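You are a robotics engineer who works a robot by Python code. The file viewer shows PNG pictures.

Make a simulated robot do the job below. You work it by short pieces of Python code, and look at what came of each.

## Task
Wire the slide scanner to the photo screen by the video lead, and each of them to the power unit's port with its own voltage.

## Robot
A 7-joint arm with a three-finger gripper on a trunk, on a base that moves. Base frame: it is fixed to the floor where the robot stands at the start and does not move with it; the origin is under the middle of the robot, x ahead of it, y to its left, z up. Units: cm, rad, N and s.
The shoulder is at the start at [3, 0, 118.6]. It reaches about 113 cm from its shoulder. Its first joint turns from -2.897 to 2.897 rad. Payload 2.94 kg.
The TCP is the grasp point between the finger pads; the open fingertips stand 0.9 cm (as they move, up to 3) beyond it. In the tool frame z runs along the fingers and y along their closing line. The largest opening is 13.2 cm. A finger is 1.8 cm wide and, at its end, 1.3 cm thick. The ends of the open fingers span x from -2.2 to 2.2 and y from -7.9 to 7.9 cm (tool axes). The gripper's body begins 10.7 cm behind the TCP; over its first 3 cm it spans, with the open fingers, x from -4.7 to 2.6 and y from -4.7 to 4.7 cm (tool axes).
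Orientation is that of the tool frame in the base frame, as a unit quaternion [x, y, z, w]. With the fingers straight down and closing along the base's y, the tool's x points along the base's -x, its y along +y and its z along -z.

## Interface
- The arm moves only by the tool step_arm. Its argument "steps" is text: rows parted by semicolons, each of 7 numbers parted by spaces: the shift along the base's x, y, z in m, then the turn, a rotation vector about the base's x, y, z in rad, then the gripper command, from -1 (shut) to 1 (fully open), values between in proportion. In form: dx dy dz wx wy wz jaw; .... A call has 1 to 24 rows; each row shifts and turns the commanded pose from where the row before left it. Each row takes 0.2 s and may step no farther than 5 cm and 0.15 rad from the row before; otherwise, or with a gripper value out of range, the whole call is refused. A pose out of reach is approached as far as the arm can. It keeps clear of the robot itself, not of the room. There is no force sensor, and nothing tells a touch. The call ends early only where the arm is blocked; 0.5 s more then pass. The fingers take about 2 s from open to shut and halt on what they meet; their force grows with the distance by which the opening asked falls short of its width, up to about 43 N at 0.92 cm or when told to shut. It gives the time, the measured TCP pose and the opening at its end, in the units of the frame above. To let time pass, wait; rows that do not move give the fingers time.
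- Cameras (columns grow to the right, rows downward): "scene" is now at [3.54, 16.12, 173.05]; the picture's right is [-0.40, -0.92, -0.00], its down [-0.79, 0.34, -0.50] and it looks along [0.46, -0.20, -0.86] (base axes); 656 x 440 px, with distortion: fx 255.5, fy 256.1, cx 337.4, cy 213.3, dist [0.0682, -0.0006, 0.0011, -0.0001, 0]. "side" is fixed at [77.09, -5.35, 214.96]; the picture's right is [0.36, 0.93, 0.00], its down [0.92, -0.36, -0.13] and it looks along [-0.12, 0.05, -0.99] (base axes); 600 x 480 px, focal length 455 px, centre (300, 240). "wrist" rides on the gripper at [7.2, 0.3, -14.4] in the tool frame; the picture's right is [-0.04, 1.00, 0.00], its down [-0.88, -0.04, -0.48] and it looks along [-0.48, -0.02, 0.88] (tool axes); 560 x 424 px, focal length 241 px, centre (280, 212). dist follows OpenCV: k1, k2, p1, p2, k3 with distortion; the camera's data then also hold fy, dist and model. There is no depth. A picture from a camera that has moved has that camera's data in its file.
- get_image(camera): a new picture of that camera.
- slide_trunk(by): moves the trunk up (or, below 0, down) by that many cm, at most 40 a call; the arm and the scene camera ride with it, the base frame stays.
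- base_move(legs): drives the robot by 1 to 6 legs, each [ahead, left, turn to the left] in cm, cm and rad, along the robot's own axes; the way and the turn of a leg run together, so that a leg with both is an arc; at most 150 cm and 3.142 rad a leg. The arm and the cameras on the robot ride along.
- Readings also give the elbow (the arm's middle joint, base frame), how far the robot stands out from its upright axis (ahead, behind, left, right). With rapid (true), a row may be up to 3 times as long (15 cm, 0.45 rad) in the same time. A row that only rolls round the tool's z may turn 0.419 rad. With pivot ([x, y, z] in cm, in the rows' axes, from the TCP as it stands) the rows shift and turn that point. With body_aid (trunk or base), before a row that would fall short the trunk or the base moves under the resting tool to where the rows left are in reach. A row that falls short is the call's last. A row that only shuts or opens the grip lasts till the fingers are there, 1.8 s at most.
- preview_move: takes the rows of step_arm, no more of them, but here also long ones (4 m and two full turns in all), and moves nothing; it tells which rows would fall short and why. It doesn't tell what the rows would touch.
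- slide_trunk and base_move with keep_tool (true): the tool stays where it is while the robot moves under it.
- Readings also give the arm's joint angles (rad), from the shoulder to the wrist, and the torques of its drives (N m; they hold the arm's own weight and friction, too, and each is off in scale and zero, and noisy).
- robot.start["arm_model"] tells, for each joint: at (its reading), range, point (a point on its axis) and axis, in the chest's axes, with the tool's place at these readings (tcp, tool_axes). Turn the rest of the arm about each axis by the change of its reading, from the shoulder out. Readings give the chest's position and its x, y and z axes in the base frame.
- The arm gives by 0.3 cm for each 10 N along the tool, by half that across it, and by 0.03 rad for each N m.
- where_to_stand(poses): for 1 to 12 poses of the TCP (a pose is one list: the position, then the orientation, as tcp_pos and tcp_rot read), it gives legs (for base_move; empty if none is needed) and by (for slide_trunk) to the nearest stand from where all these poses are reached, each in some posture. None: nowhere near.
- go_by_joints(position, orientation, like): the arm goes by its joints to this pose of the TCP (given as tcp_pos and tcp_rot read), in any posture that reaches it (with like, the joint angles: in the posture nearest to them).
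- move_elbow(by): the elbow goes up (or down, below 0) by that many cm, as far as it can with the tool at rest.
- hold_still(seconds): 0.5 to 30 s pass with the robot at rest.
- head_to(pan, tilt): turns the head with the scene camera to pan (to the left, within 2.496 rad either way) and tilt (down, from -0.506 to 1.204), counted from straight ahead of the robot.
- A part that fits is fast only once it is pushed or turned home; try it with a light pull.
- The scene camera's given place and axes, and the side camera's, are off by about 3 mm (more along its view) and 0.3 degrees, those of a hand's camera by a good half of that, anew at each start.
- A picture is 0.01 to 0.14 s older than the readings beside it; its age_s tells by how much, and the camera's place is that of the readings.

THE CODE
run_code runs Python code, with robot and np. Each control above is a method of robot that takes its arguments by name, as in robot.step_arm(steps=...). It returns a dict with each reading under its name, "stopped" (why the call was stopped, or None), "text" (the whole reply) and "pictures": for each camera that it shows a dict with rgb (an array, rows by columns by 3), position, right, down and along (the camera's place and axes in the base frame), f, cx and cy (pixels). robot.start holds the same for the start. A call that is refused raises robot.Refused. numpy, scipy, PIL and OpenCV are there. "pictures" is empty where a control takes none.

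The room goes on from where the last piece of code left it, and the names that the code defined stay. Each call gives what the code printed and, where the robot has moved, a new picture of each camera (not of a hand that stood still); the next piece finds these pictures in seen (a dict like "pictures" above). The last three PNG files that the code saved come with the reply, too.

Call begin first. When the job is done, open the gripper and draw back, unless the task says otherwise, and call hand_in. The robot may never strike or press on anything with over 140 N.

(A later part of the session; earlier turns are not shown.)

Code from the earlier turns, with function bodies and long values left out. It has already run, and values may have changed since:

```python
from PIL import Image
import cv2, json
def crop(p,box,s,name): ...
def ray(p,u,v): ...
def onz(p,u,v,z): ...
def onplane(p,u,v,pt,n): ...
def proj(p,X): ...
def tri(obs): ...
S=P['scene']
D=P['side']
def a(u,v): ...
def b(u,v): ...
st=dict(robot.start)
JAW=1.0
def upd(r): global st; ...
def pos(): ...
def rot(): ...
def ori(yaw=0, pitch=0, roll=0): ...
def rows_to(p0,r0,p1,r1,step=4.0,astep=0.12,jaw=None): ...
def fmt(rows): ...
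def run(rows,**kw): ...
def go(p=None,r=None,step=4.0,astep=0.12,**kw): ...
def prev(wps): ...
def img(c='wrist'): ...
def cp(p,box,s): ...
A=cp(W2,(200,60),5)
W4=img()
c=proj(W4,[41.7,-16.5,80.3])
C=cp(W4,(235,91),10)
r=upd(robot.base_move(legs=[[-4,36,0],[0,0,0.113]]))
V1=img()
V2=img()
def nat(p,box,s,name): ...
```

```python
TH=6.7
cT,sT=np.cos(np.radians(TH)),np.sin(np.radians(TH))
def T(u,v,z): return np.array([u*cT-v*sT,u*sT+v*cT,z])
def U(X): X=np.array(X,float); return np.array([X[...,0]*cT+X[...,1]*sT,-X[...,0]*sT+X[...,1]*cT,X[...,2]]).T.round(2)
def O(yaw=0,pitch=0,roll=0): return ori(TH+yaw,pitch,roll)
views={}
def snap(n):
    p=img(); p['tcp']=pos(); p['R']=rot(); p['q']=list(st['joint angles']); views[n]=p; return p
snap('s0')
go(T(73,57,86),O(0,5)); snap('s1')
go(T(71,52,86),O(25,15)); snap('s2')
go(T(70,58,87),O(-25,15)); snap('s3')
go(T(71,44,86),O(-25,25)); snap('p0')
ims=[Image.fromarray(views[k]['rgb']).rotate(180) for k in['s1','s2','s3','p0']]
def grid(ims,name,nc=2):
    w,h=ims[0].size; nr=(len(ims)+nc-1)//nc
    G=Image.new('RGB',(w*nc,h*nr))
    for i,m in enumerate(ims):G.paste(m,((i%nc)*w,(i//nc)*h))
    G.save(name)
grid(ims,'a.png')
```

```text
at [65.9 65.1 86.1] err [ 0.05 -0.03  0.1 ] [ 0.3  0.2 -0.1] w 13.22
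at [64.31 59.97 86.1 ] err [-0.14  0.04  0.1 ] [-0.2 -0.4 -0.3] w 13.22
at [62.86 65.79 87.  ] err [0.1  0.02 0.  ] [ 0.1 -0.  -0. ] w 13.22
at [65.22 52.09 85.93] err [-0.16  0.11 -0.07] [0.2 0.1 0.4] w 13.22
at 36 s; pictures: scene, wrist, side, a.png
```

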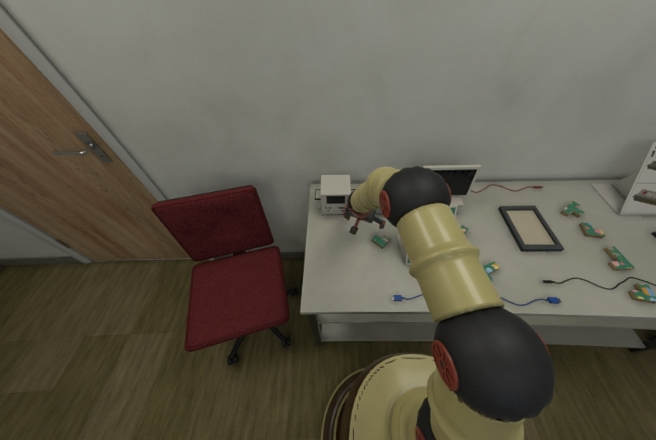

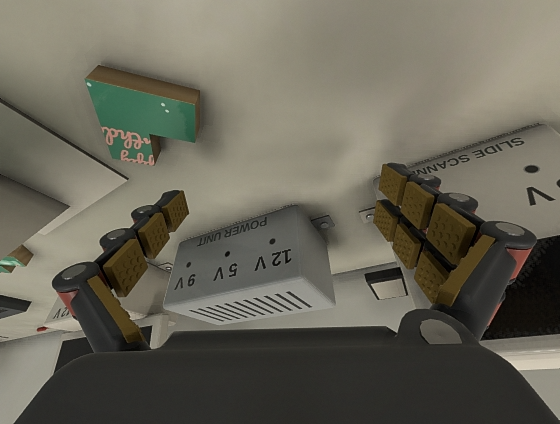

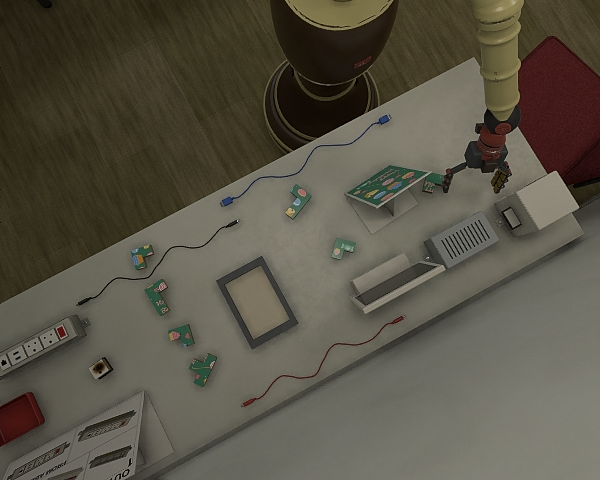

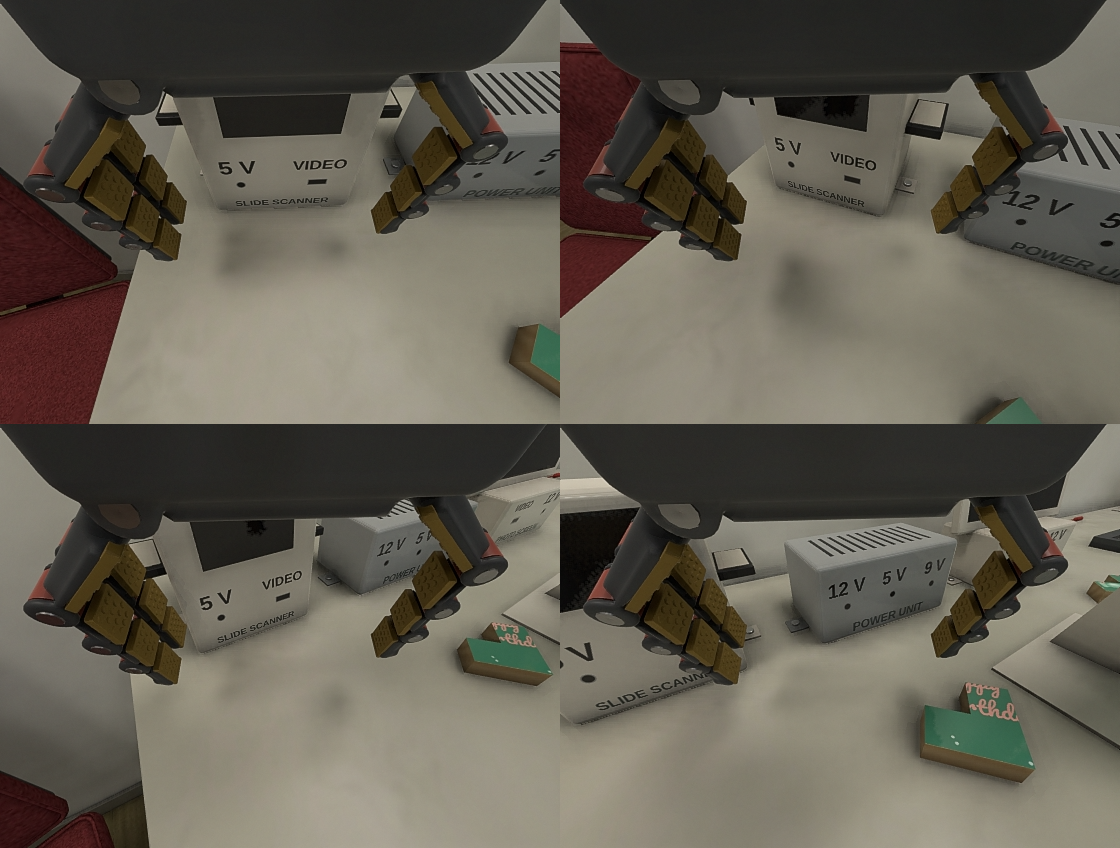

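```python
go(T(73,41,86),O(-8,0)); snap('p1')
go(T(72,45,110),O(0,0)); snap('top1')
go(T(70,-3,110),O(0,0)); snap('top2')
go(T(71,0,87),O(20,20)); snap('c0')
go(T(72,4,87),O(15,8)); snap('c1')
ims=[Image.fromarray(views[k]['rgb']).rotate(180) for k in['p1','top1','c0','c1']]
grid(ims,'a.png')
```

```text
at [67.83 49.11 85.97] err [ 0.11 -0.13 -0.03] [-0.1  0.  -0.1] w 13.22
at [ 66.03  53.16 109.76] err [-0.23  0.07 -0.24] [ 0.  -0.2 -0.3] w 13.22
at [ 70.17   4.96 109.9 ] err [ 0.3  -0.23 -0.1 ] [-0.1  0.2  0.2] w 13.22
at [70.77  8.42 87.48] err [0.25 0.14 0.48] [ 0.2 -0.1 -0. ] w 13.22
at [70.98 12.46 86.89] err [-0.06  0.09 -0.11] [ 0.1  0.1 -0.2] w 13.22
at 47 s; pictures: scene, wrist, side, a.png
```

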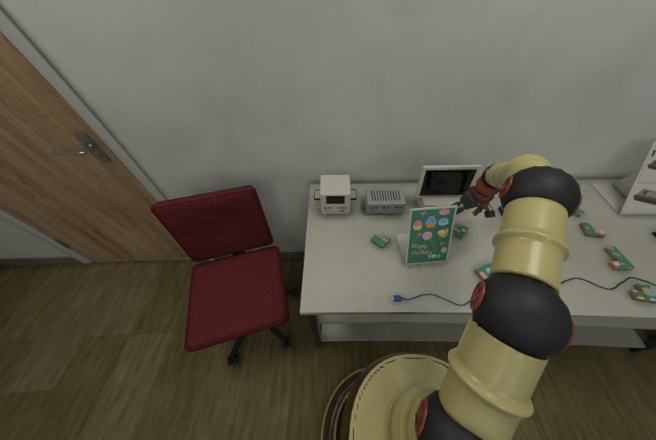

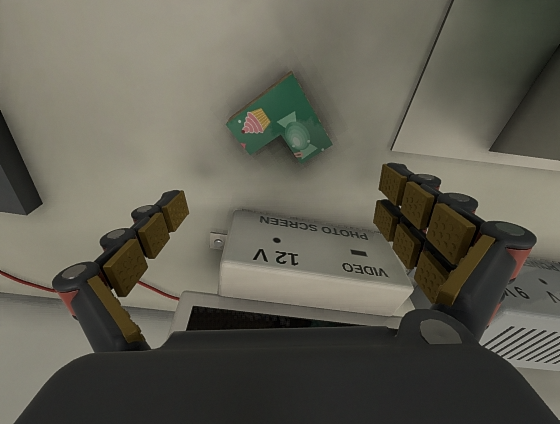

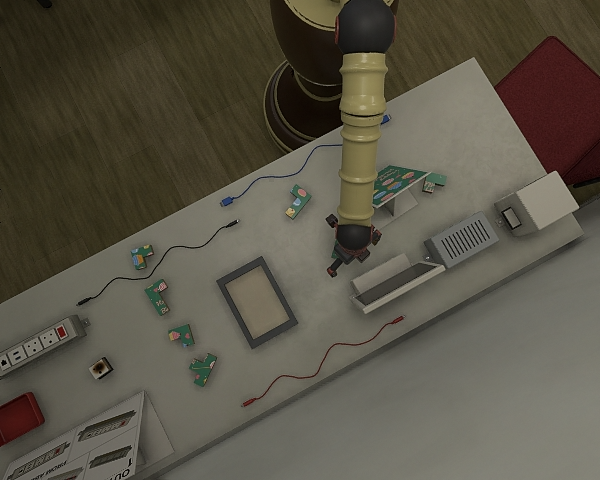

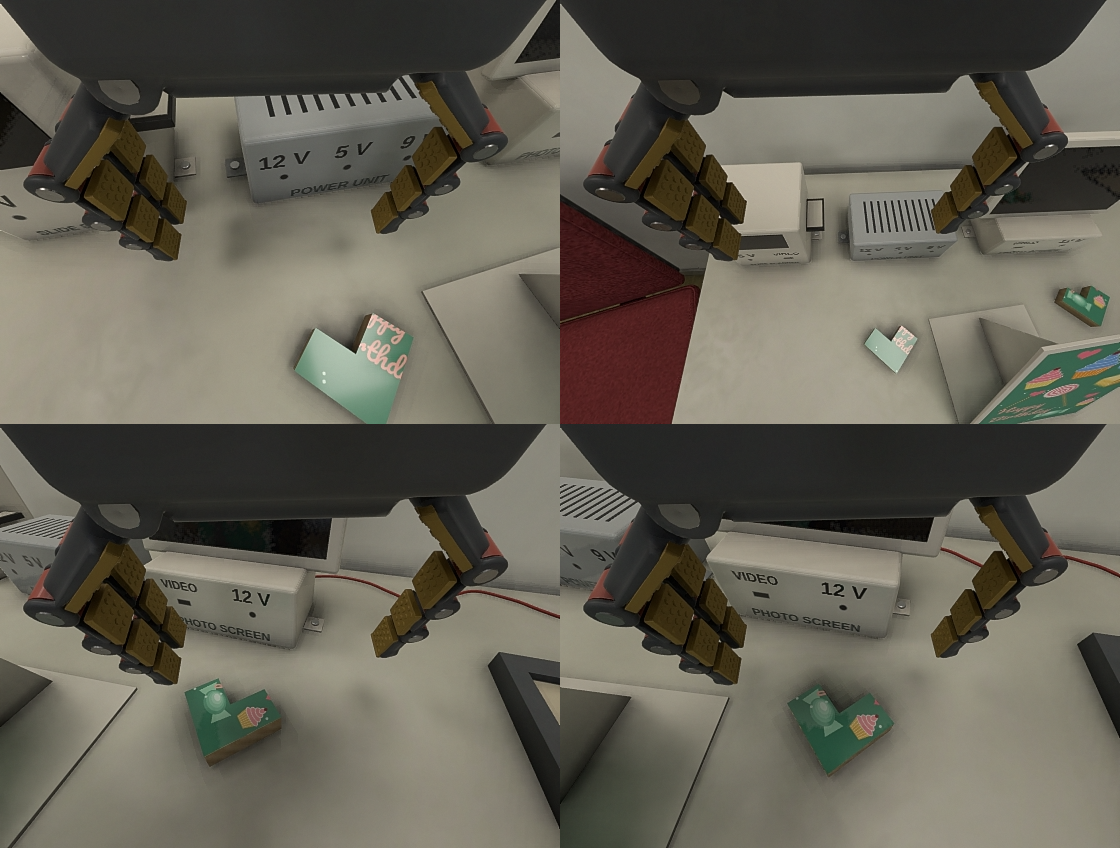

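```python
go(T(72,2,86),O(-10,5)); snap('c2')
go(T(72,0,92),O(0,0)); snap('c3')
def blob(p,c,rad=7,dbg=False):
    g=p['rgb'].astype(float).mean(2)
    u0,v0=int(round(c[0])),int(round(c[1])); R=rad+10
    w=g[v0-R:v0+R+1,u0-R:u0+R+1]
    if w.shape!=(2*R+1,2*R+1): return None
    bg=np.median(w); 
    m=(w<bg*0.62).astype(np.uint8)
    n,lab,stt,cen=cv2.connectedComponentsWithStats(m)
    best=None
    for i in range(1,n):
        d=np.hypot(*(cen[i]-R))
        if d<rad and stt[i,4]>4 and (best is None or d<best[0]): best=(d,i)
    if best is None: return None
    mm=cv2.dilate((lab==best[1]).astype(np.uint8),np.ones((3,3),np.uint8))>0
    ring=(cv2.dilate(mm.astype(np.uint8),np.ones((3,3),np.uint8))>0)&~mm
    bg=np.median(w[ring]); lo=np.median(w[lab==best[1]])
    wt=np.clip((bg-w)/(bg-lo),0,1)*mm
    yy,xx=np.mgrid[:2*R+1,:2*R+1]
    return np.array([(wt*xx).sum()/wt.sum()-R+u0,(wt*yy).sum()/wt.sum()-R+v0,wt.sum()])
def un(u,v): return (559-(u%560),423-(v%424))
init={'s5':{'s0':(328,221),'s1':un(241,185),'s2':un(791,164),'s3':un(221,617)},
 'sv':{'s0':(257,224),'s1':un(317,182),'s2':un(852,180),'s3':un(283,597),'p1':un(20,217)},
 'p12':{'s2':un(1021,222),'s3':un(387,563),'p0':un(847,606),'p1':un(284,176)},
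 'p5':{'s2':un(1107,243),'p0':un(892,593),'p1':un(346,167)},
 'cv':{'c0':un(184,602),'c1':un(761,595),'s3':un(515,520)},
 'c12':{'c0':un(252,614),'c1':un(843,607)}}
obs={}
for k,d in init.items():
    obs[k]={n:blob(views[n],c) for n,c in d.items()}
    X,e=tri([(views[n],b_[0],b_[1]) for n,b_ in obs[k].items() if b_ is not None]); print(k,U(X),e)
    if k[0]=='c':
        for n in('c2','c3'): 
            obs[k][n]=blob(views[n],proj(views[n],X)); print(n,proj(views[n],X),obs[k][n])
p=views['c3']; Rm=p['R'].as_matrix()
for n,p in views.items():
    Rm=p['R'].as_matrix(); print(n,(Rm.T@(p['position']-p['tcp'])).round(2),(Rm.T@p['along']).round(4),(Rm.T@p['right']).round(4))
```

```text
at [71.05 10.17 85.86] err [-0.22 -0.22 -0.14] [-0.3 -0.   0.1] w 13.22
at [71.71  8.57 92.14] err [0.2  0.17 0.14] [0.1 0.2 0.3] w 13.22
s5 [77.7  60.05 83.97] [[-0.6, 0.2], [0.8, 0.4], [-0.1, 0.6], [-0.5, -1.1]]
sv [74.98 54.35 86.49] [[4.2, 16.3], [2.4, -6.2], [19.9, 7.9], [-7.7, 2.7], [-46.3, -4.5]]
p12 [77.81 39.69 83.93] [[0.3, 1.2], [0.3, -0.8], [-1.8, 0.2], [1.1, 0.3]]
p5 [78.02 34.08 83.77] [[-1.3, -0.3], [1.4, 0.9]]
cv [77.94 13.11 83.9 ] [[-0.2, -0.5], [0.2, 1.0], [-0.1, -0.2]]
c2 [430.85572581 230.85036969] None
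c3 [401.93875923 213.39523758] [398.54430518 215.31118757 441.21686747]
c12 [77.52  4.9  84.27] [[0.2, -0.2], [-0.3, 0.3]]
c2 [330.33945727 246.04402849] [332.50904393 245.57384218  36.32490975]
c3 [325.85014723 214.46906152] [326.91534186 216.41075352  15.75763747]
s0 [  7.24   0.33 -14.38] [-0.4764 -0.0194  0.8791] [-4.180e-02  9.991e-01 -7.000e-04]
s1 [  7.42   0.29 -14.34] [-0.4758 -0.0218  0.8793] [-0.0438  0.9991  0.001 ]
s2 [  7.14   0.33 -14.35] [-0.4752 -0.0219  0.8797] [-4.44e-02  9.99e-01  8.00e-04]
s3 [  7.21   0.29 -14.31] [-0.4786 -0.0224  0.8778] [-0.0434  0.999   0.0019]
p0 [  7.3    0.45 -14.39] [-0.476  -0.0217  0.8791] [-0.0428  0.999   0.0014]
p1 [  7.31   0.39 -14.38] [-0.4742 -0.0234  0.8802] [-0.0458  0.999   0.0018]
top1 [  7.37   0.41 -14.53] [-0.4765 -0.0219  0.8789] [-0.0417  0.9991  0.0023]
top2 [  7.17   0.45 -14.41] [-0.4757 -0.0203  0.8794] [-4.210e-02  9.991e-01  2.000e-04]
c0 [  7.24   0.26 -14.32] [-0.4752 -0.0211  0.8796] [-4.33e-02  9.99e-01  5.00e-04]
c1 [  7.35   0.26 -14.43] [-0.4775 -0.0211  0.8785] [-4.38e-02  9.99e-01  1.00e-04]
c2 [  7.24   0.38 -14.36] [-0.4749 -0.0215  0.8797] [-0.0415  0.9991  0.0019]
c3 [  7.19   0.39 -14.32] [-0.4767 -0.0196  0.8788] [-0.0451  0.999  -0.0021]
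at 49 s; pictures: scene, wrist, side
```

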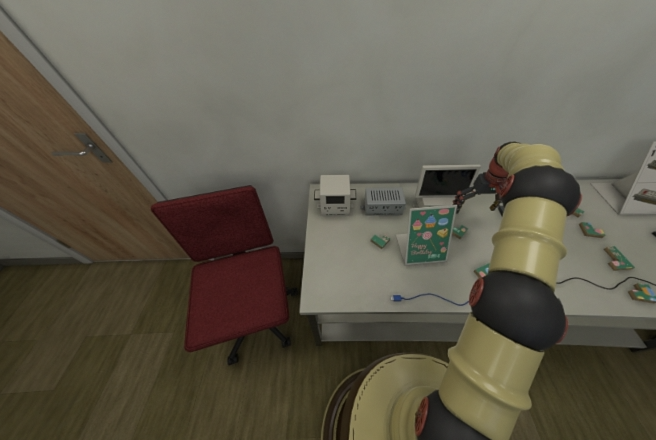

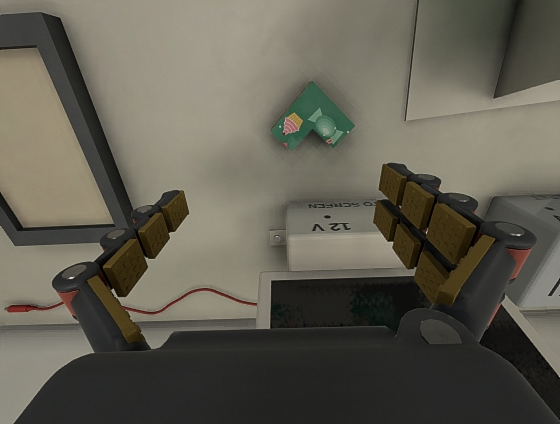

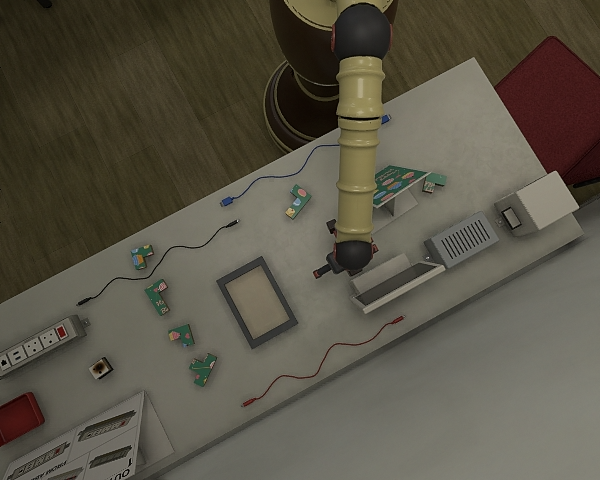

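```python
del obs['sv']['p1']; obs['cv'].pop('c2'); obs['cv'].pop('c3')
PORT={}
for k in obs:
    X,e=tri([(views[n],b_[0],b_[1]) for n,b_ in obs[k].items() if b_ is not None]); print(k,U(X),e); PORT[k]=X
go(T(68,0,115),O(0,0))
prev([(T(62,0,135),O(0,0)),(T(62,-5,150),O(0,0,-90))])
def jaw(w,wait=3):
    global JAW
    JAW=float(np.clip(w/13.2*2-1,-1,1))
    r=run([[0,0,0,0,0,0,JAW]]*wait); print('width',st['gripper_width']); return r
jaw(1.0)
snap('j1')
go(T(62,0,135),O(0,0))
```

```text
s5 [77.7  60.05 83.97] [[-0.6, 0.2], [0.8, 0.4], [-0.1, 0.6], [-0.5, -1.1]]
sv [77.71 53.59 83.97] [[-0.7, 0.1], [0.9, 0.5], [-0.1, 0.6], [-0.5, -1.0]]
p12 [77.81 39.69 83.93] [[0.3, 1.2], [0.3, -0.8], [-1.8, 0.2], [1.1, 0.3]]
p5 [78.02 34.08 83.77] [[-1.3, -0.3], [1.4, 0.9]]
cv [77.94 13.11 83.9 ] [[-0.2, -0.5], [0.2, 1.0], [-0.1, -0.2]]
c12 [77.92  5.07 83.89] [[-0.1, -0.7], [0.7, 0.9], [-0.4, 0.6], [-0.2, -0.5]]
at [ 67.27   7.91 115.28] err [-0.27 -0.02  0.28] [ 0.2  0.  -0.3] w 13.22
every row is in reach
width 1.0
at [ 61.58   6.92 134.83] err [ 0.   -0.31 -0.17] [ 0.  -0.2  0.3] w 1.0
at 57 s; pictures: scene, wrist, side
```

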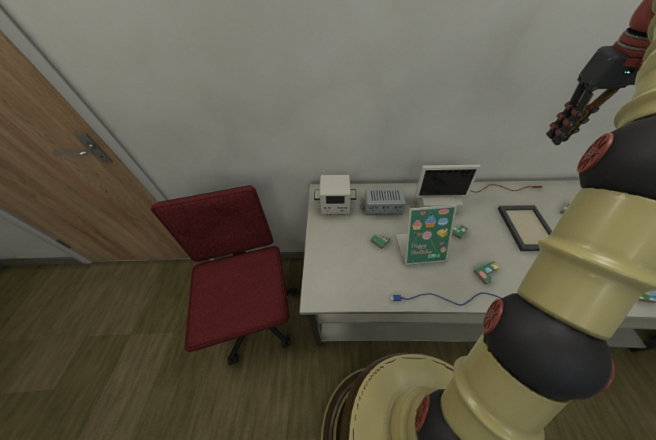

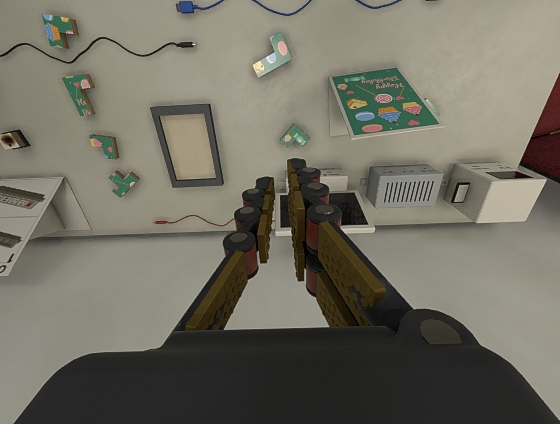

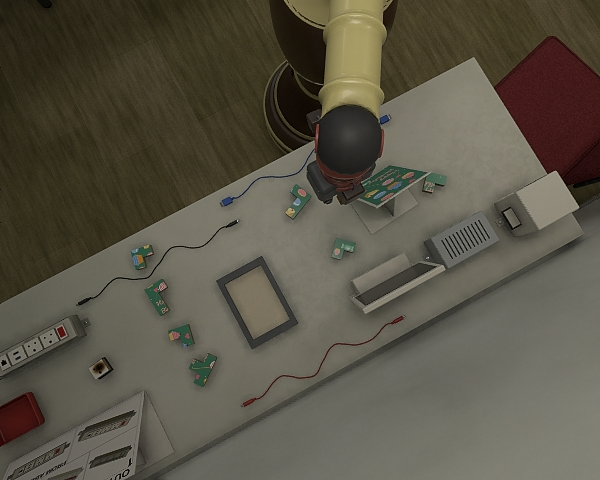

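```python
go(T(66,-22,150),O(0,0,-90))
D1=img('side'); S1=img('scene')
def tool2w(x,p=None,r=None):
    p=pos() if p is None else p; r=rot() if r is None else r
    return p+r.apply(np.array(x,float))
c=proj(D1,tool2w([0,0,-9]))
box=(int(c[0])-110,int(c[1])-90,int(c[0])+110,int(c[1])+90)
im=np.array(Image.fromarray(D1['rgb']).crop(box).resize((1100,900),Image.BICUBIC))
im=np.clip(im*1.8,0,255).astype(np.uint8)
for x in range(-6,11,2):
    for z in range(-24,5,2):
        q=(proj(D1,tool2w([x,0,z]))-box[:2]+.5)*5
        cv2.circle(im,(int(q[0]),int(q[1])),4 if (x==0 and z==0) else 2,(255,0,0) if x==0 or z==0 else (0,255,255),-1)
Image.fromarray(im).save('a.png')
```

```text
at [ 68.02 -13.65 150.03] err [-0.1   0.5   0.03] [0.2 0.2 0.3] w 1.0
at 60 s; pictures: scene, wrist, side, a.png
```

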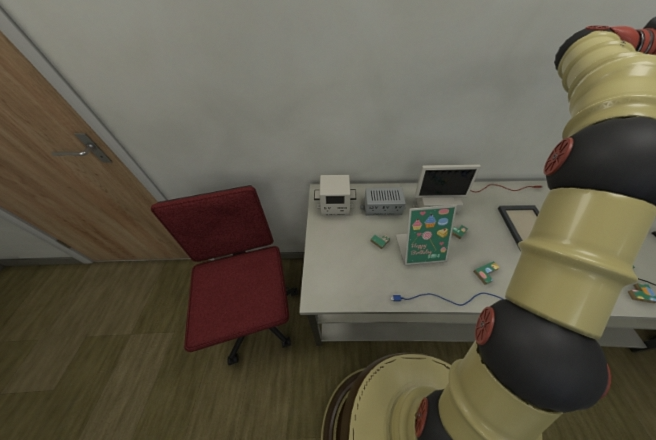

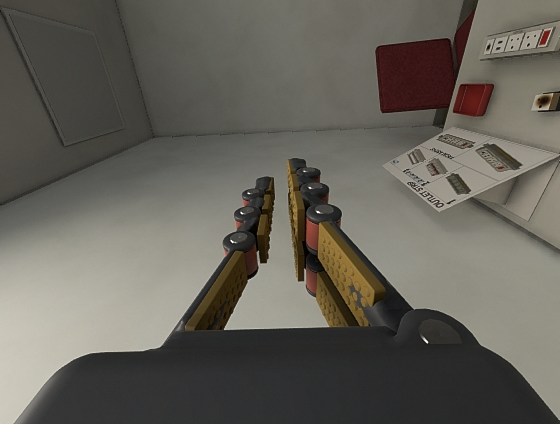

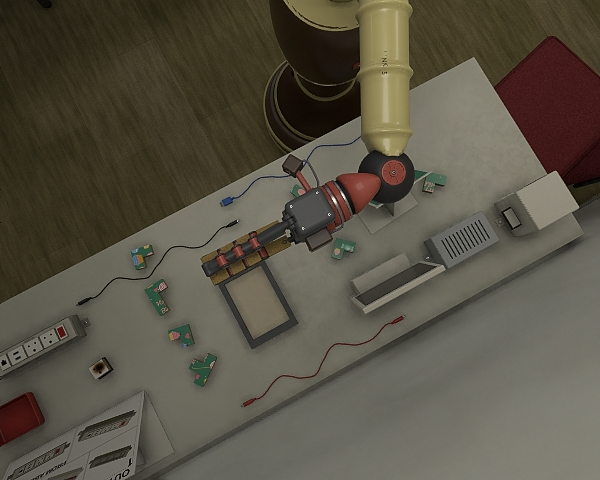

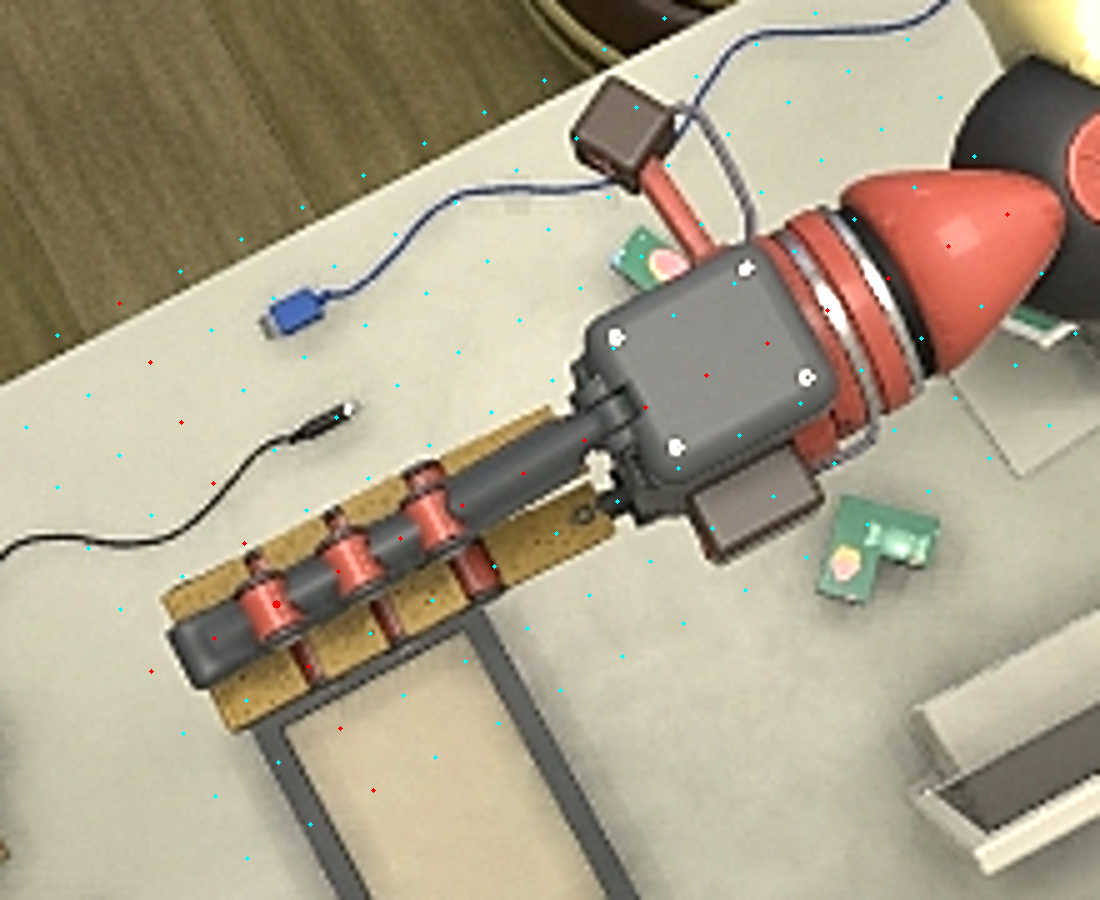

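```python
D2=D1
go(T(62,0,135),O(0,0)); jaw(13.2)
go(T(70,8,112),O(0,0)); snap('k0')
go(T(66,20,112),O(0,0)); snap('k1')
go(T(72,30,112),O(0,0)); snap('k2')
for i,k in enumerate(['k0','k1','k2']): crop(views[k],(0,0,560,330),2.5,'abc'[i]+'.png')
```

```text
at [ 61.64   6.84 134.75] err [ 0.06 -0.39 -0.25] [-0.2  0.1  0.1] w 1.0
width 13.19
at [ 68.57  16.3  112.16] err [-0.02  0.19  0.16] [-0.2 -0.  -0.3] w 13.19
at [ 63.24  27.46 112.03] err [ 0.02 -0.1   0.03] [0.  0.  0.3] w 13.19
at [ 68.06  38.36 111.87] err [ 0.05  0.16 -0.13] [ 0.   0.  -0.4] w 13.19
at 73 s; pictures: scene, wrist, side, a.png, b.png, c.png
```

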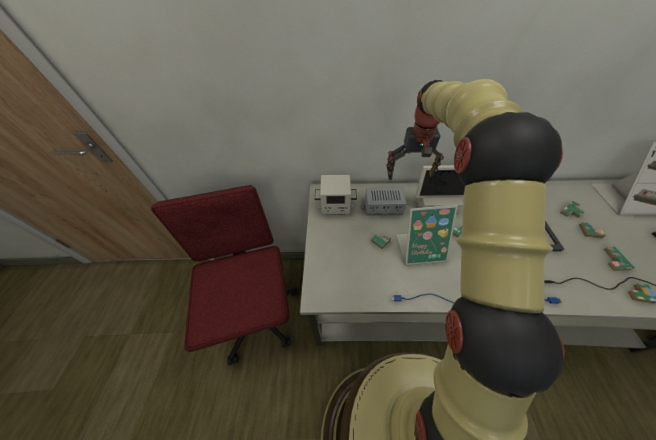

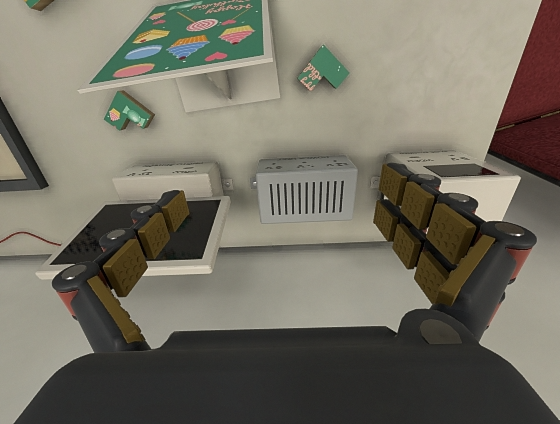

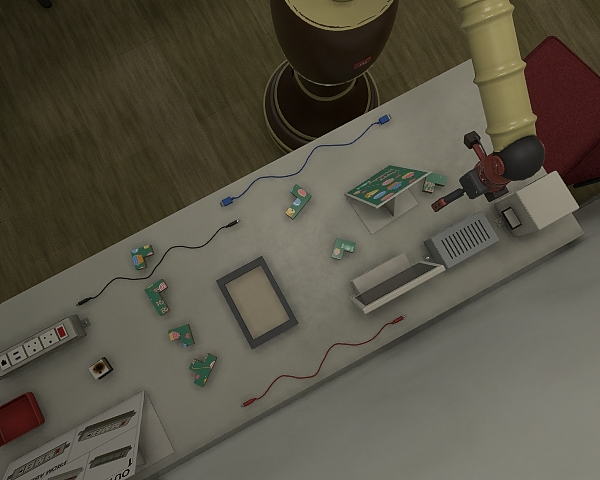

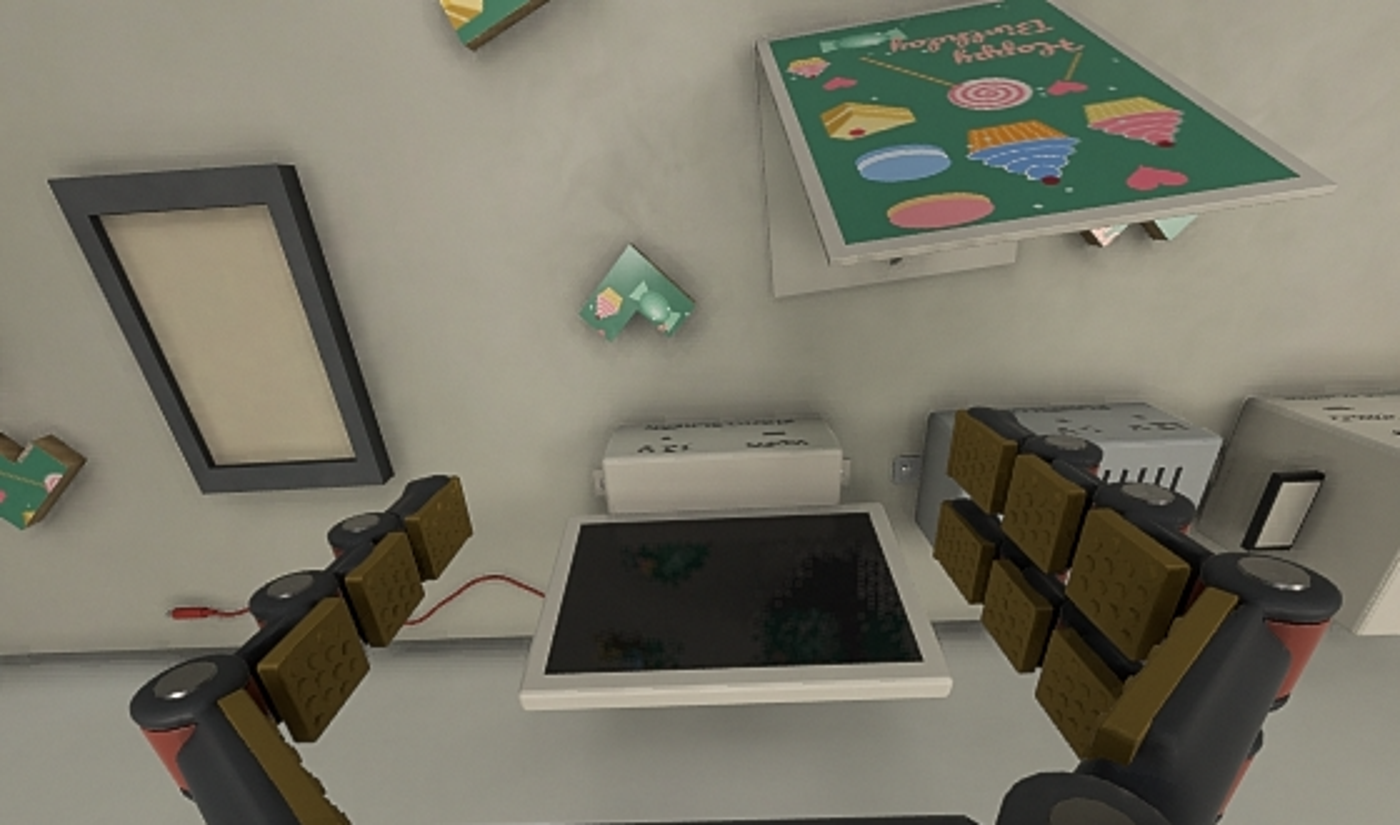

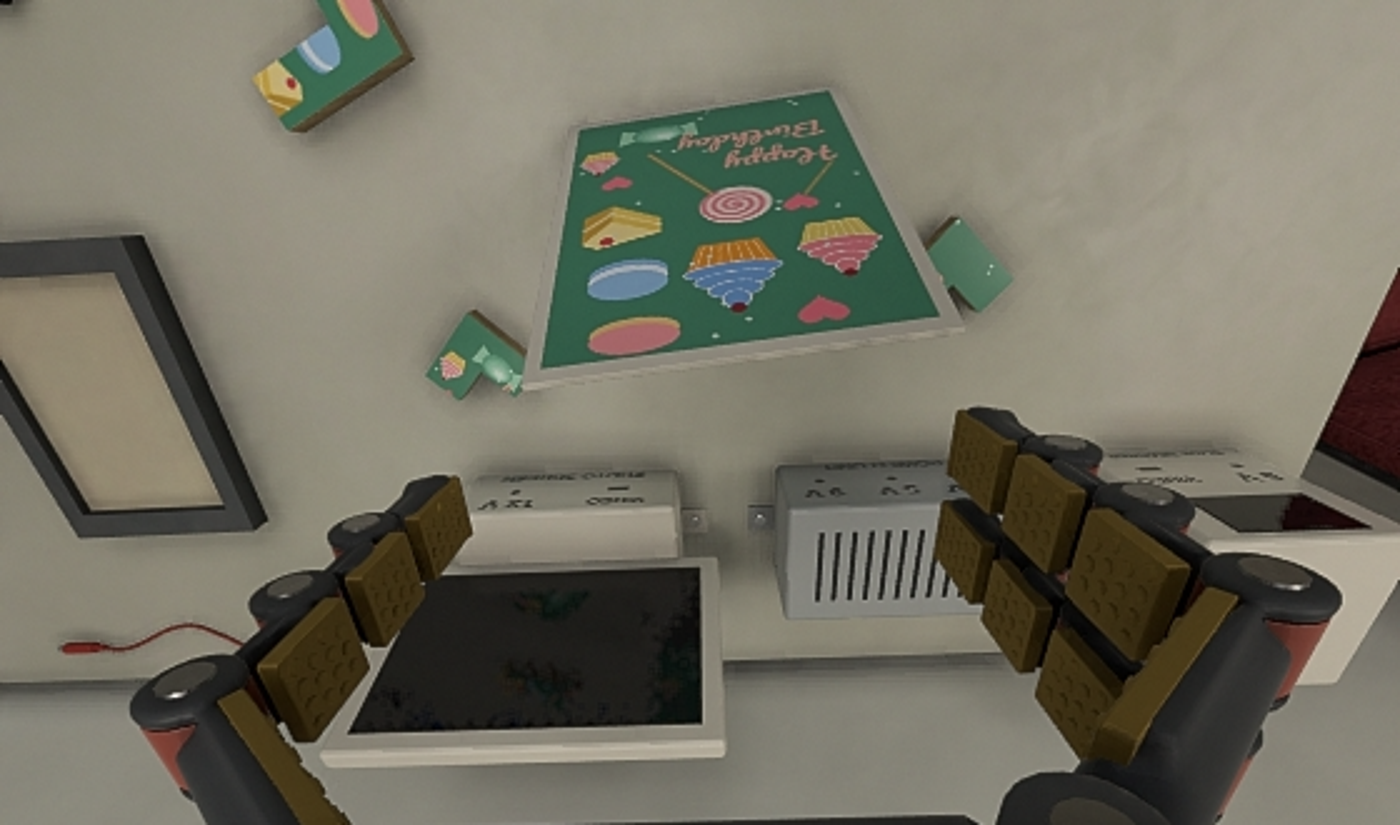

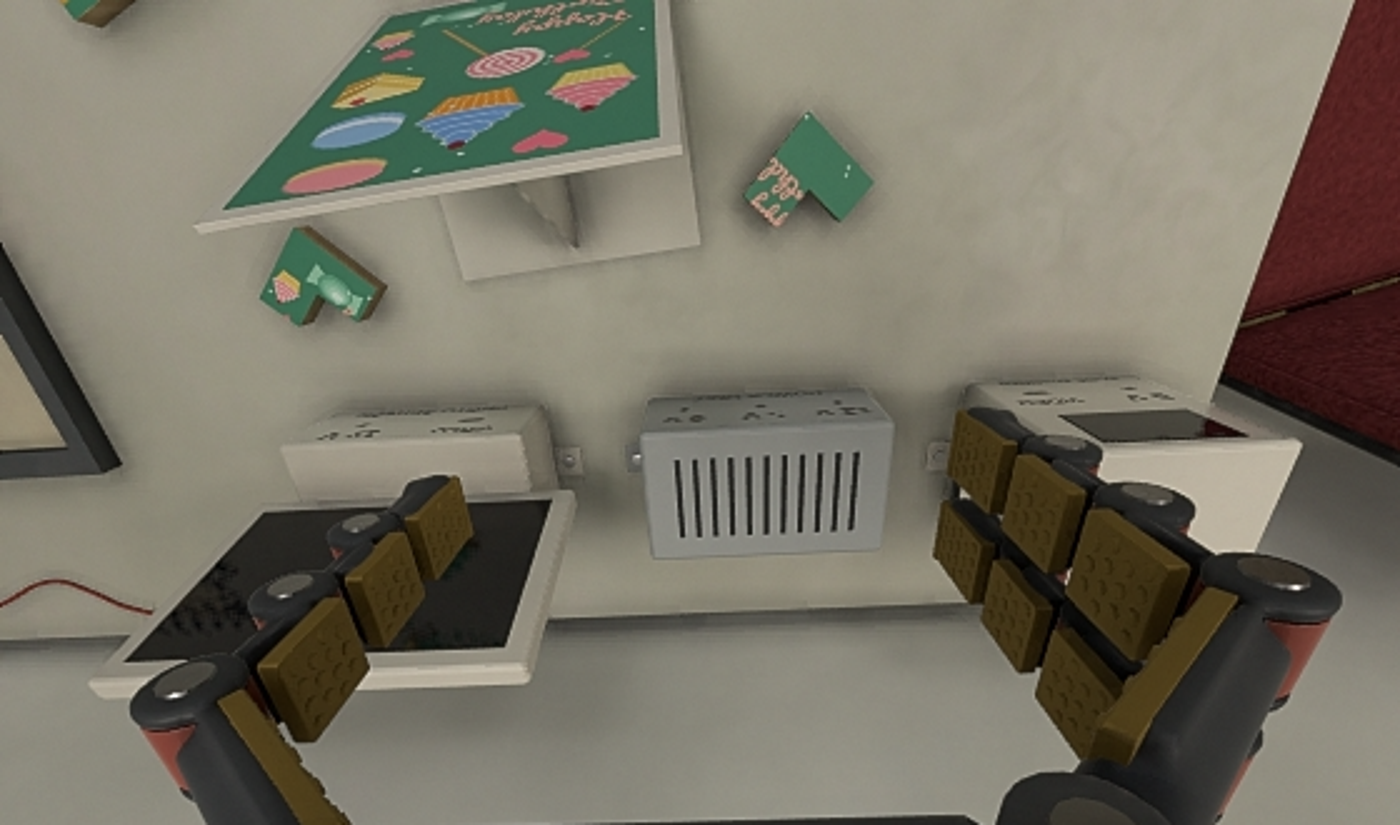

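```python
K0,K1,K2=[cp(views[k],(0,0),2.5) for k in('k0','k1','k2')]
for n,o in dict(cardTR=[K0(831,265),K1(523,391),K2(198,234)],cardTL=[K0(1336,192),K1(963,333),K2(682,154)],
  cardBR=[K0(758,44),K1(571,128)],plateR=[K0(775,297),K2(465,281)],plateL=[K0(1015,263),K2(700,244)],
  scrTL=[K0(951,680),K1(725,741),K2(528,668)],scrBL=[K0(882,503),K1(718,557),K2(572,491)],
  Bfront=[K0(630,245),K1(470,311),K2(297,228)],red2=[K0(190,612),K1(80,648)]).items():
    X,e=tri(o);print(n,U(X),e)
for n,c in dict(A1=(808,112),A2=(873,182),A3=(840,221),A4=(776,227),A5=(744,196)).items(): print(n,U(onz(*K2(*c),81.1)))
print('table left edge',U(onz(*K2(1215,400),79.8)),U(onz(*K2(1355,0),79.8)),'back',U(onz(*K2(700,615),79.8)))
def L(p,pts,z=80.1):
    X=np.array([onz(p,u,v,z) for u,v in pts]); return np.linalg.norm(np.diff(X,axis=0),axis=1).sum(),U(X[0]),U(X[-1])
print('black',L(D,[(238,221),(220,229),(212,240),(203,246),(175,246),(166,252),(158,266),(147,277),(120,277),(108,284),(100,294),(78,303)]))
print('red',L(D,[(403,318),(386,325),(372,340),(358,345),(338,344),(329,350),(321,367),(312,376),(283,375),(273,382),(262,396),(243,405)]))
print('blue',L(D,[(390,117),(374,124),(362,137),(350,144),(319,146),(311,153),(302,167),(289,176),(262,177),(251,183),(242,195),(220,204)]))
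print('poster',U(onz(D,175,450,80)),U(onz(D,144,390,80)),U(tri([(D,143,390),(S,470,34)])[0]))
crop(D,(0,330,300,480),4,'a.png')
```

```text
cardTR [ 64.86  13.11 103.26] [[-0.4, 0.4], [0.7, 0.2], [-0.7, -0.7]]
cardTL [ 63.36  29.88 103.19] [[-0.8, -0.2], [0.8, 0.5], [-0.4, -0.4]]
cardBR [54.41 12.33 81.34] [[-0.2, -1.1], [0.4, 0.9]]
plateR [68.77 13.59 80.62] [[0.0, 0.0], [-0.0, -0.0]]
plateL [67.27 30.23 80.65] [[0.1, -0.4], [-0.0, 0.4]]
scrTL [ 85.16  20.59 102.49] [[-0.2, 0.4], [0.4, 0.4], [-0.1, -0.8]]
scrBL [81.98 20.58 87.81] [[0.1, 0.2], [-0.2, 0.2], [0.2, -0.4]]
Bfront [64.85  3.71 81.73] [[-0.1, -0.2], [-0.1, 0.5], [0.1, -0.4]]
red2 [ 93.12 -39.4   81.85] [[0.1, 0.3], [-0.1, -0.2]]
A1 [60.13 37.29 81.1 ]
A2 [64.1  41.64 81.1 ]
A3 [66.26 39.63 81.1 ]
A4 [66.41 35.37 81.1 ]
A5 [64.49 33.26 81.1 ]
table left edge [80.26 70.03 79.8 ] [56.06 69.72 79.8 ] back [99.04 28.66 79.8 ]
black (np.float64(56.364965805865815), array([ 47.03, -19.97,  80.1 ]), array([ 46.62, -72.51,  80.1 ]))
red (np.float64(56.36357088081358), array([95.32,  9.48, 80.1 ]), array([ 95.1 , -42.98,  80.1 ]))
blue (np.float64(62.086451961327), array([40.16, 36.35, 80.1 ]), array([ 39.85, -22.39,  80.1 ]))
poster [ 96.96 -65.54  80.  ] [ 78.04 -66.16  80.  ] [ 69.3  -56.02 127.86]
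at 73 s; pictures: a.png
```

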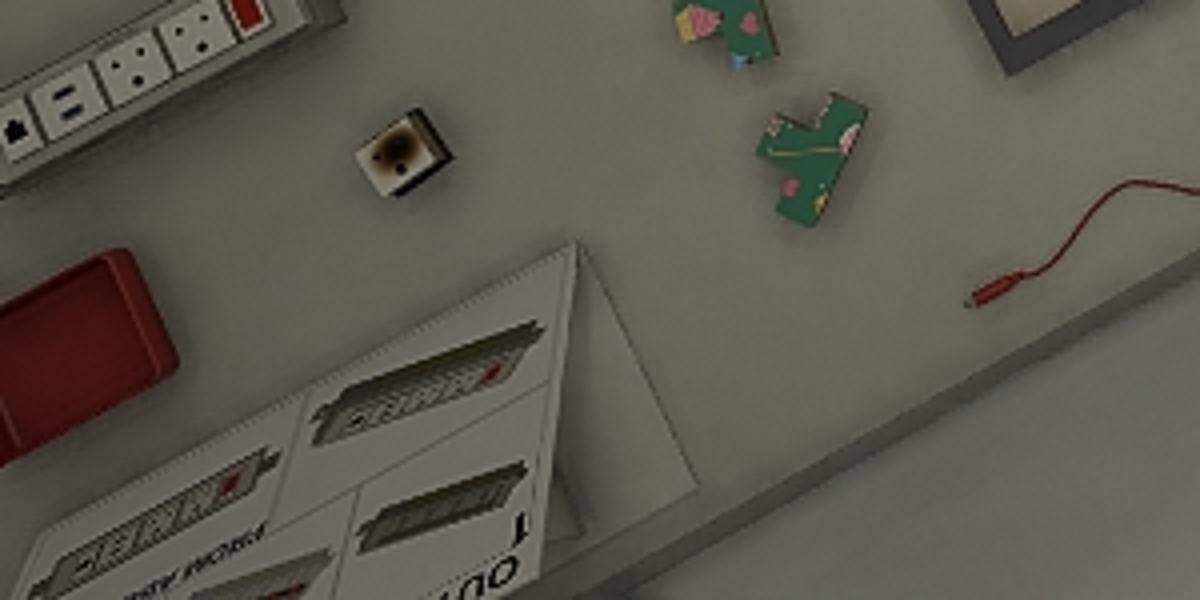

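```python
print('wall',U(onz(seen['scene'],290,253,0)),U(onz(seen['scene'],130,262,0)))
def rel(du=0,dv=0,dz=0,w=(0,0,0),n=None,step=2.0,**kw):
    d=T(du,dv,dz); w=np.array(w,float)
    n=n or int(max(1,np.ceil(np.linalg.norm(d)/step),np.ceil(np.linalg.norm(w)/0.1)))
    return run([list(d/n/100)+list(w/n)+[JAW]]*n,**kw)
def tq(): return np.array(st['joint torques'])
go(T(55,-16,112),O(0,0)); jaw(1.0)
go(T(55,-16,90),O(90,0)); go(T(55,-16,83.8),O(90,0),step=2)
for i in range(14):
    rel(dz=-0.1); print(i,U(pos()),tq(),st['gripper_width'])
    if i==2: t0=tq()
    if i>2 and tq()[1]-t0[1]>7: break
```

```text
wall [104.19  92.21   0.  ] [ 98.4  206.55   0.  ]
at [ 56.53  -9.51 112.18] err [ 0.04 -0.04  0.18] [ 0.  -0.2  0.5] w 13.19
width 0.98
at [56.53 -9.51 89.87] err [ 0.04 -0.04 -0.13] [ 0.1 -0.2 -0.1] w 0.98
at [56.31 -9.47 83.79] err [-0.18  0.   -0.01] [ 0.  -0.2 -0.2] w 0.98
0 [ 54.92 -15.98  83.66] [ -0.57 -39.73 -23.56 -12.59   0.04  -0.23  -0.11] 0.98
1 [ 55.04 -16.    83.53] [ -0.59 -39.65 -23.31 -12.63   0.04  -0.06  -0.07] 0.98
2 [ 54.94 -16.02  83.26] [-7.200e-01 -3.907e+01 -2.311e+01 -1.287e+01  1.000e-02 -1.600e-01
 -1.200e-01] 0.98
3 [ 54.95 -16.02  83.28] [ -0.92 -38.2  -22.57 -12.69   0.13  -0.12  -0.04] 0.98
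4 [ 55.   -16.07  83.13] [-1.490e+00 -3.927e+01 -2.313e+01 -1.301e+01 -1.000e-02 -2.000e-01
 -9.000e-02] 0.98
5 [ 55.   -16.08  83.15] [ -0.55 -38.2  -22.87 -12.49   0.04  -0.18  -0.04] 0.98
6 [ 54.97 -15.95  83.06] [-4.700e-01 -3.933e+01 -2.276e+01 -1.312e+01 -2.000e-02 -1.800e-01
 -1.600e-01] 0.98
7 [ 54.89 -15.85  83.03] [-7.000e-01 -3.877e+01 -2.341e+01 -1.322e+01  2.000e-02 -1.800e-01
 -5.000e-02] 0.98
8 [ 54.96 -15.99  82.92] [ -0.2  -39.55 -22.85 -12.84   0.15  -0.18  -0.16] 0.98
9 [ 54.89 -15.98  82.87] [-9.800e-01 -3.958e+01 -2.315e+01 -1.300e+01  3.000e-02 -1.500e-01
 -1.200e-01] 0.98
10 [ 54.89 -15.98  82.86] [ -0.71 -37.32 -22.49 -12.42  -0.05  -0.28  -0.1 ] 0.98
11 [ 54.89 -15.98  82.85] [-6.500e-01 -3.590e+01 -2.118e+01 -1.250e+01 -2.000e-02 -4.800e-01
 -7.000e-02] 0.98
12 [ 54.9  -15.98  82.85] [ -0.42 -34.77 -21.06 -11.72  -0.05  -0.66   0.04] 0.98
13 [ 54.91 -16.    82.85] [ -0.75 -34.56 -20.01 -10.91  -0.18  -0.86  -0.16] 0.98
at 90 s; pictures: scene, wrist, side
```

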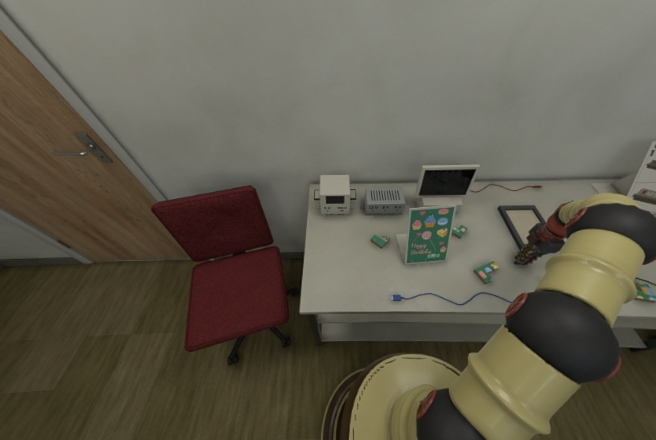

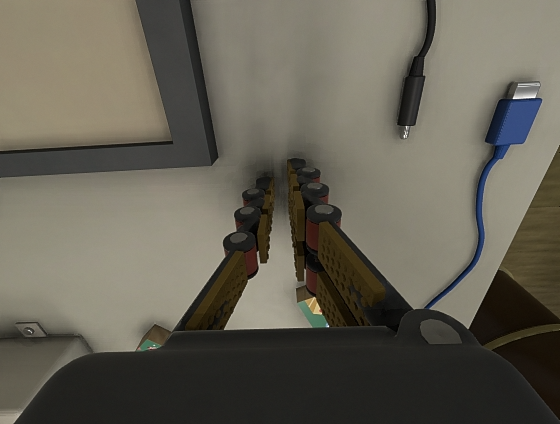

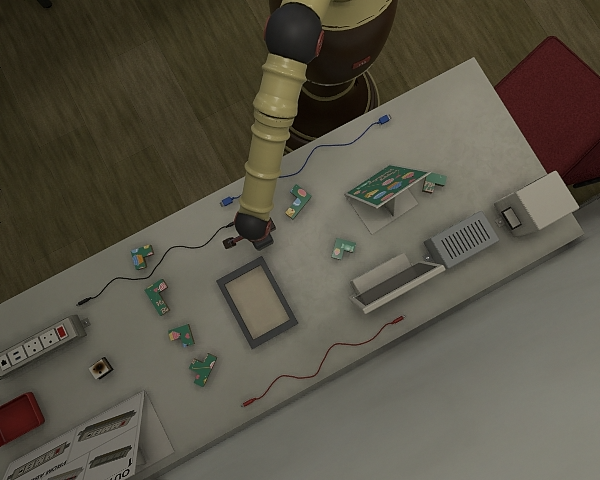

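```python
ZT=79.85; ZG=82.98
def rect(p,c,ex,ey,W,H,res=0.02):
    # rectified view on a plane through c; ex -> right, ey -> up
    xs=(np.arange(int(W/res))+.5)*res-W/2; ys=H/2-(np.arange(int(H/res))+.5)*res
    X=np.array(c)[None,None]+xs[None,:,None]*np.array(ex)+ys[:,None,None]*np.array(ey)
    q=proj(p,X.reshape(-1,3)).reshape(len(ys),len(xs),2).astype(np.float32)
    return cv2.remap(p['rgb'],q[...,0],q[...,1],cv2.INTER_CUBIC),X
def cmask(im,col):
    f=im.astype(float); r,g,b_=f[...,0],f[...,1],f[...,2]
    if col=='black': return f.mean(2)<0.55*np.median(f.mean(2))
    if col=='red': 
        s=(r-g)/(r+g+20); return s>0.17
    if col=='blue':
        s=(b_-r)/(b_+r+20); return s>0.12
def findplug(p,guess,yaw,col,save=None):
    # guess: table-frame u,v ; yaw: table-frame heading of the plug
    a_=np.radians(TH+yaw); ey=np.array([np.cos(a_),np.sin(a_),0]); ex=np.array([np.sin(a_),-np.cos(a_),0])
    im,X=rect(p,T(guess[0],guess[1],ZT+0.5),ex,ey,8,10)
    m=cmask(im,col).astype(np.uint8)
    k=75 if col=='blue' else 41
    mo=cv2.morphologyEx(m,cv2.MORPH_OPEN,cv2.getStructuringElement(cv2.MORPH_ELLIPSE,(k,k)))
    n,lab,stt,cen=cv2.connectedComponentsWithStats(mo)
    i=1+np.argmin([np.hypot(*(cen[j]-[200,250])) for j in range(1,n)])
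    pts=X[lab==i]; c=pts.mean(0); w,vv=np.linalg.eigh(np.cov((pts-c)[:,:2].T)); d=np.r_[vv[:,1],0]
    if d@ey<0:d=-d
    l=(pts-c)@d; wd=(pts-c)@np.cross([0,0,1],d)
    y=np.degrees(np.arctan2(d[1],d[0]))-TH; y=(y-yaw+180)%360-180+yaw
    print('plug centre',U(c),'yaw %.1f'%y,'len %.2f..%.2f wid %.2f'%(l.min(),l.max(),np.ptp(wd)))
    if save:
        o=im.copy(); cs,_=cv2.findContours((lab==i).astype(np.uint8),cv2.RETR_EXTERNAL,cv2.CHAIN_APPROX_NONE); cv2.drawContours(o,cs,-1,(0,255,0),1)
        Image.fromarray(o).resize((800,1000),Image.BICUBIC).save(save)
    return c,y
rel(dz=3); jaw(5.0)
go(T(46.4,-22.5,86),O(90,0)); p=snap('g')
c,y=findplug(p,(46.4,-21.5),90,'black','a.png')
```

```text
width 5.01
at [ 48.59 -16.96  85.99] err [-0.12 -0.03 -0.01] [-0.4  0.2 -0.1] w 5.01
plug centre [ 46.47 -21.94  80.35] yaw 90.2 len -1.99..1.87 wid 1.10
at 95 s; pictures: scene, wrist, side, a.png
```

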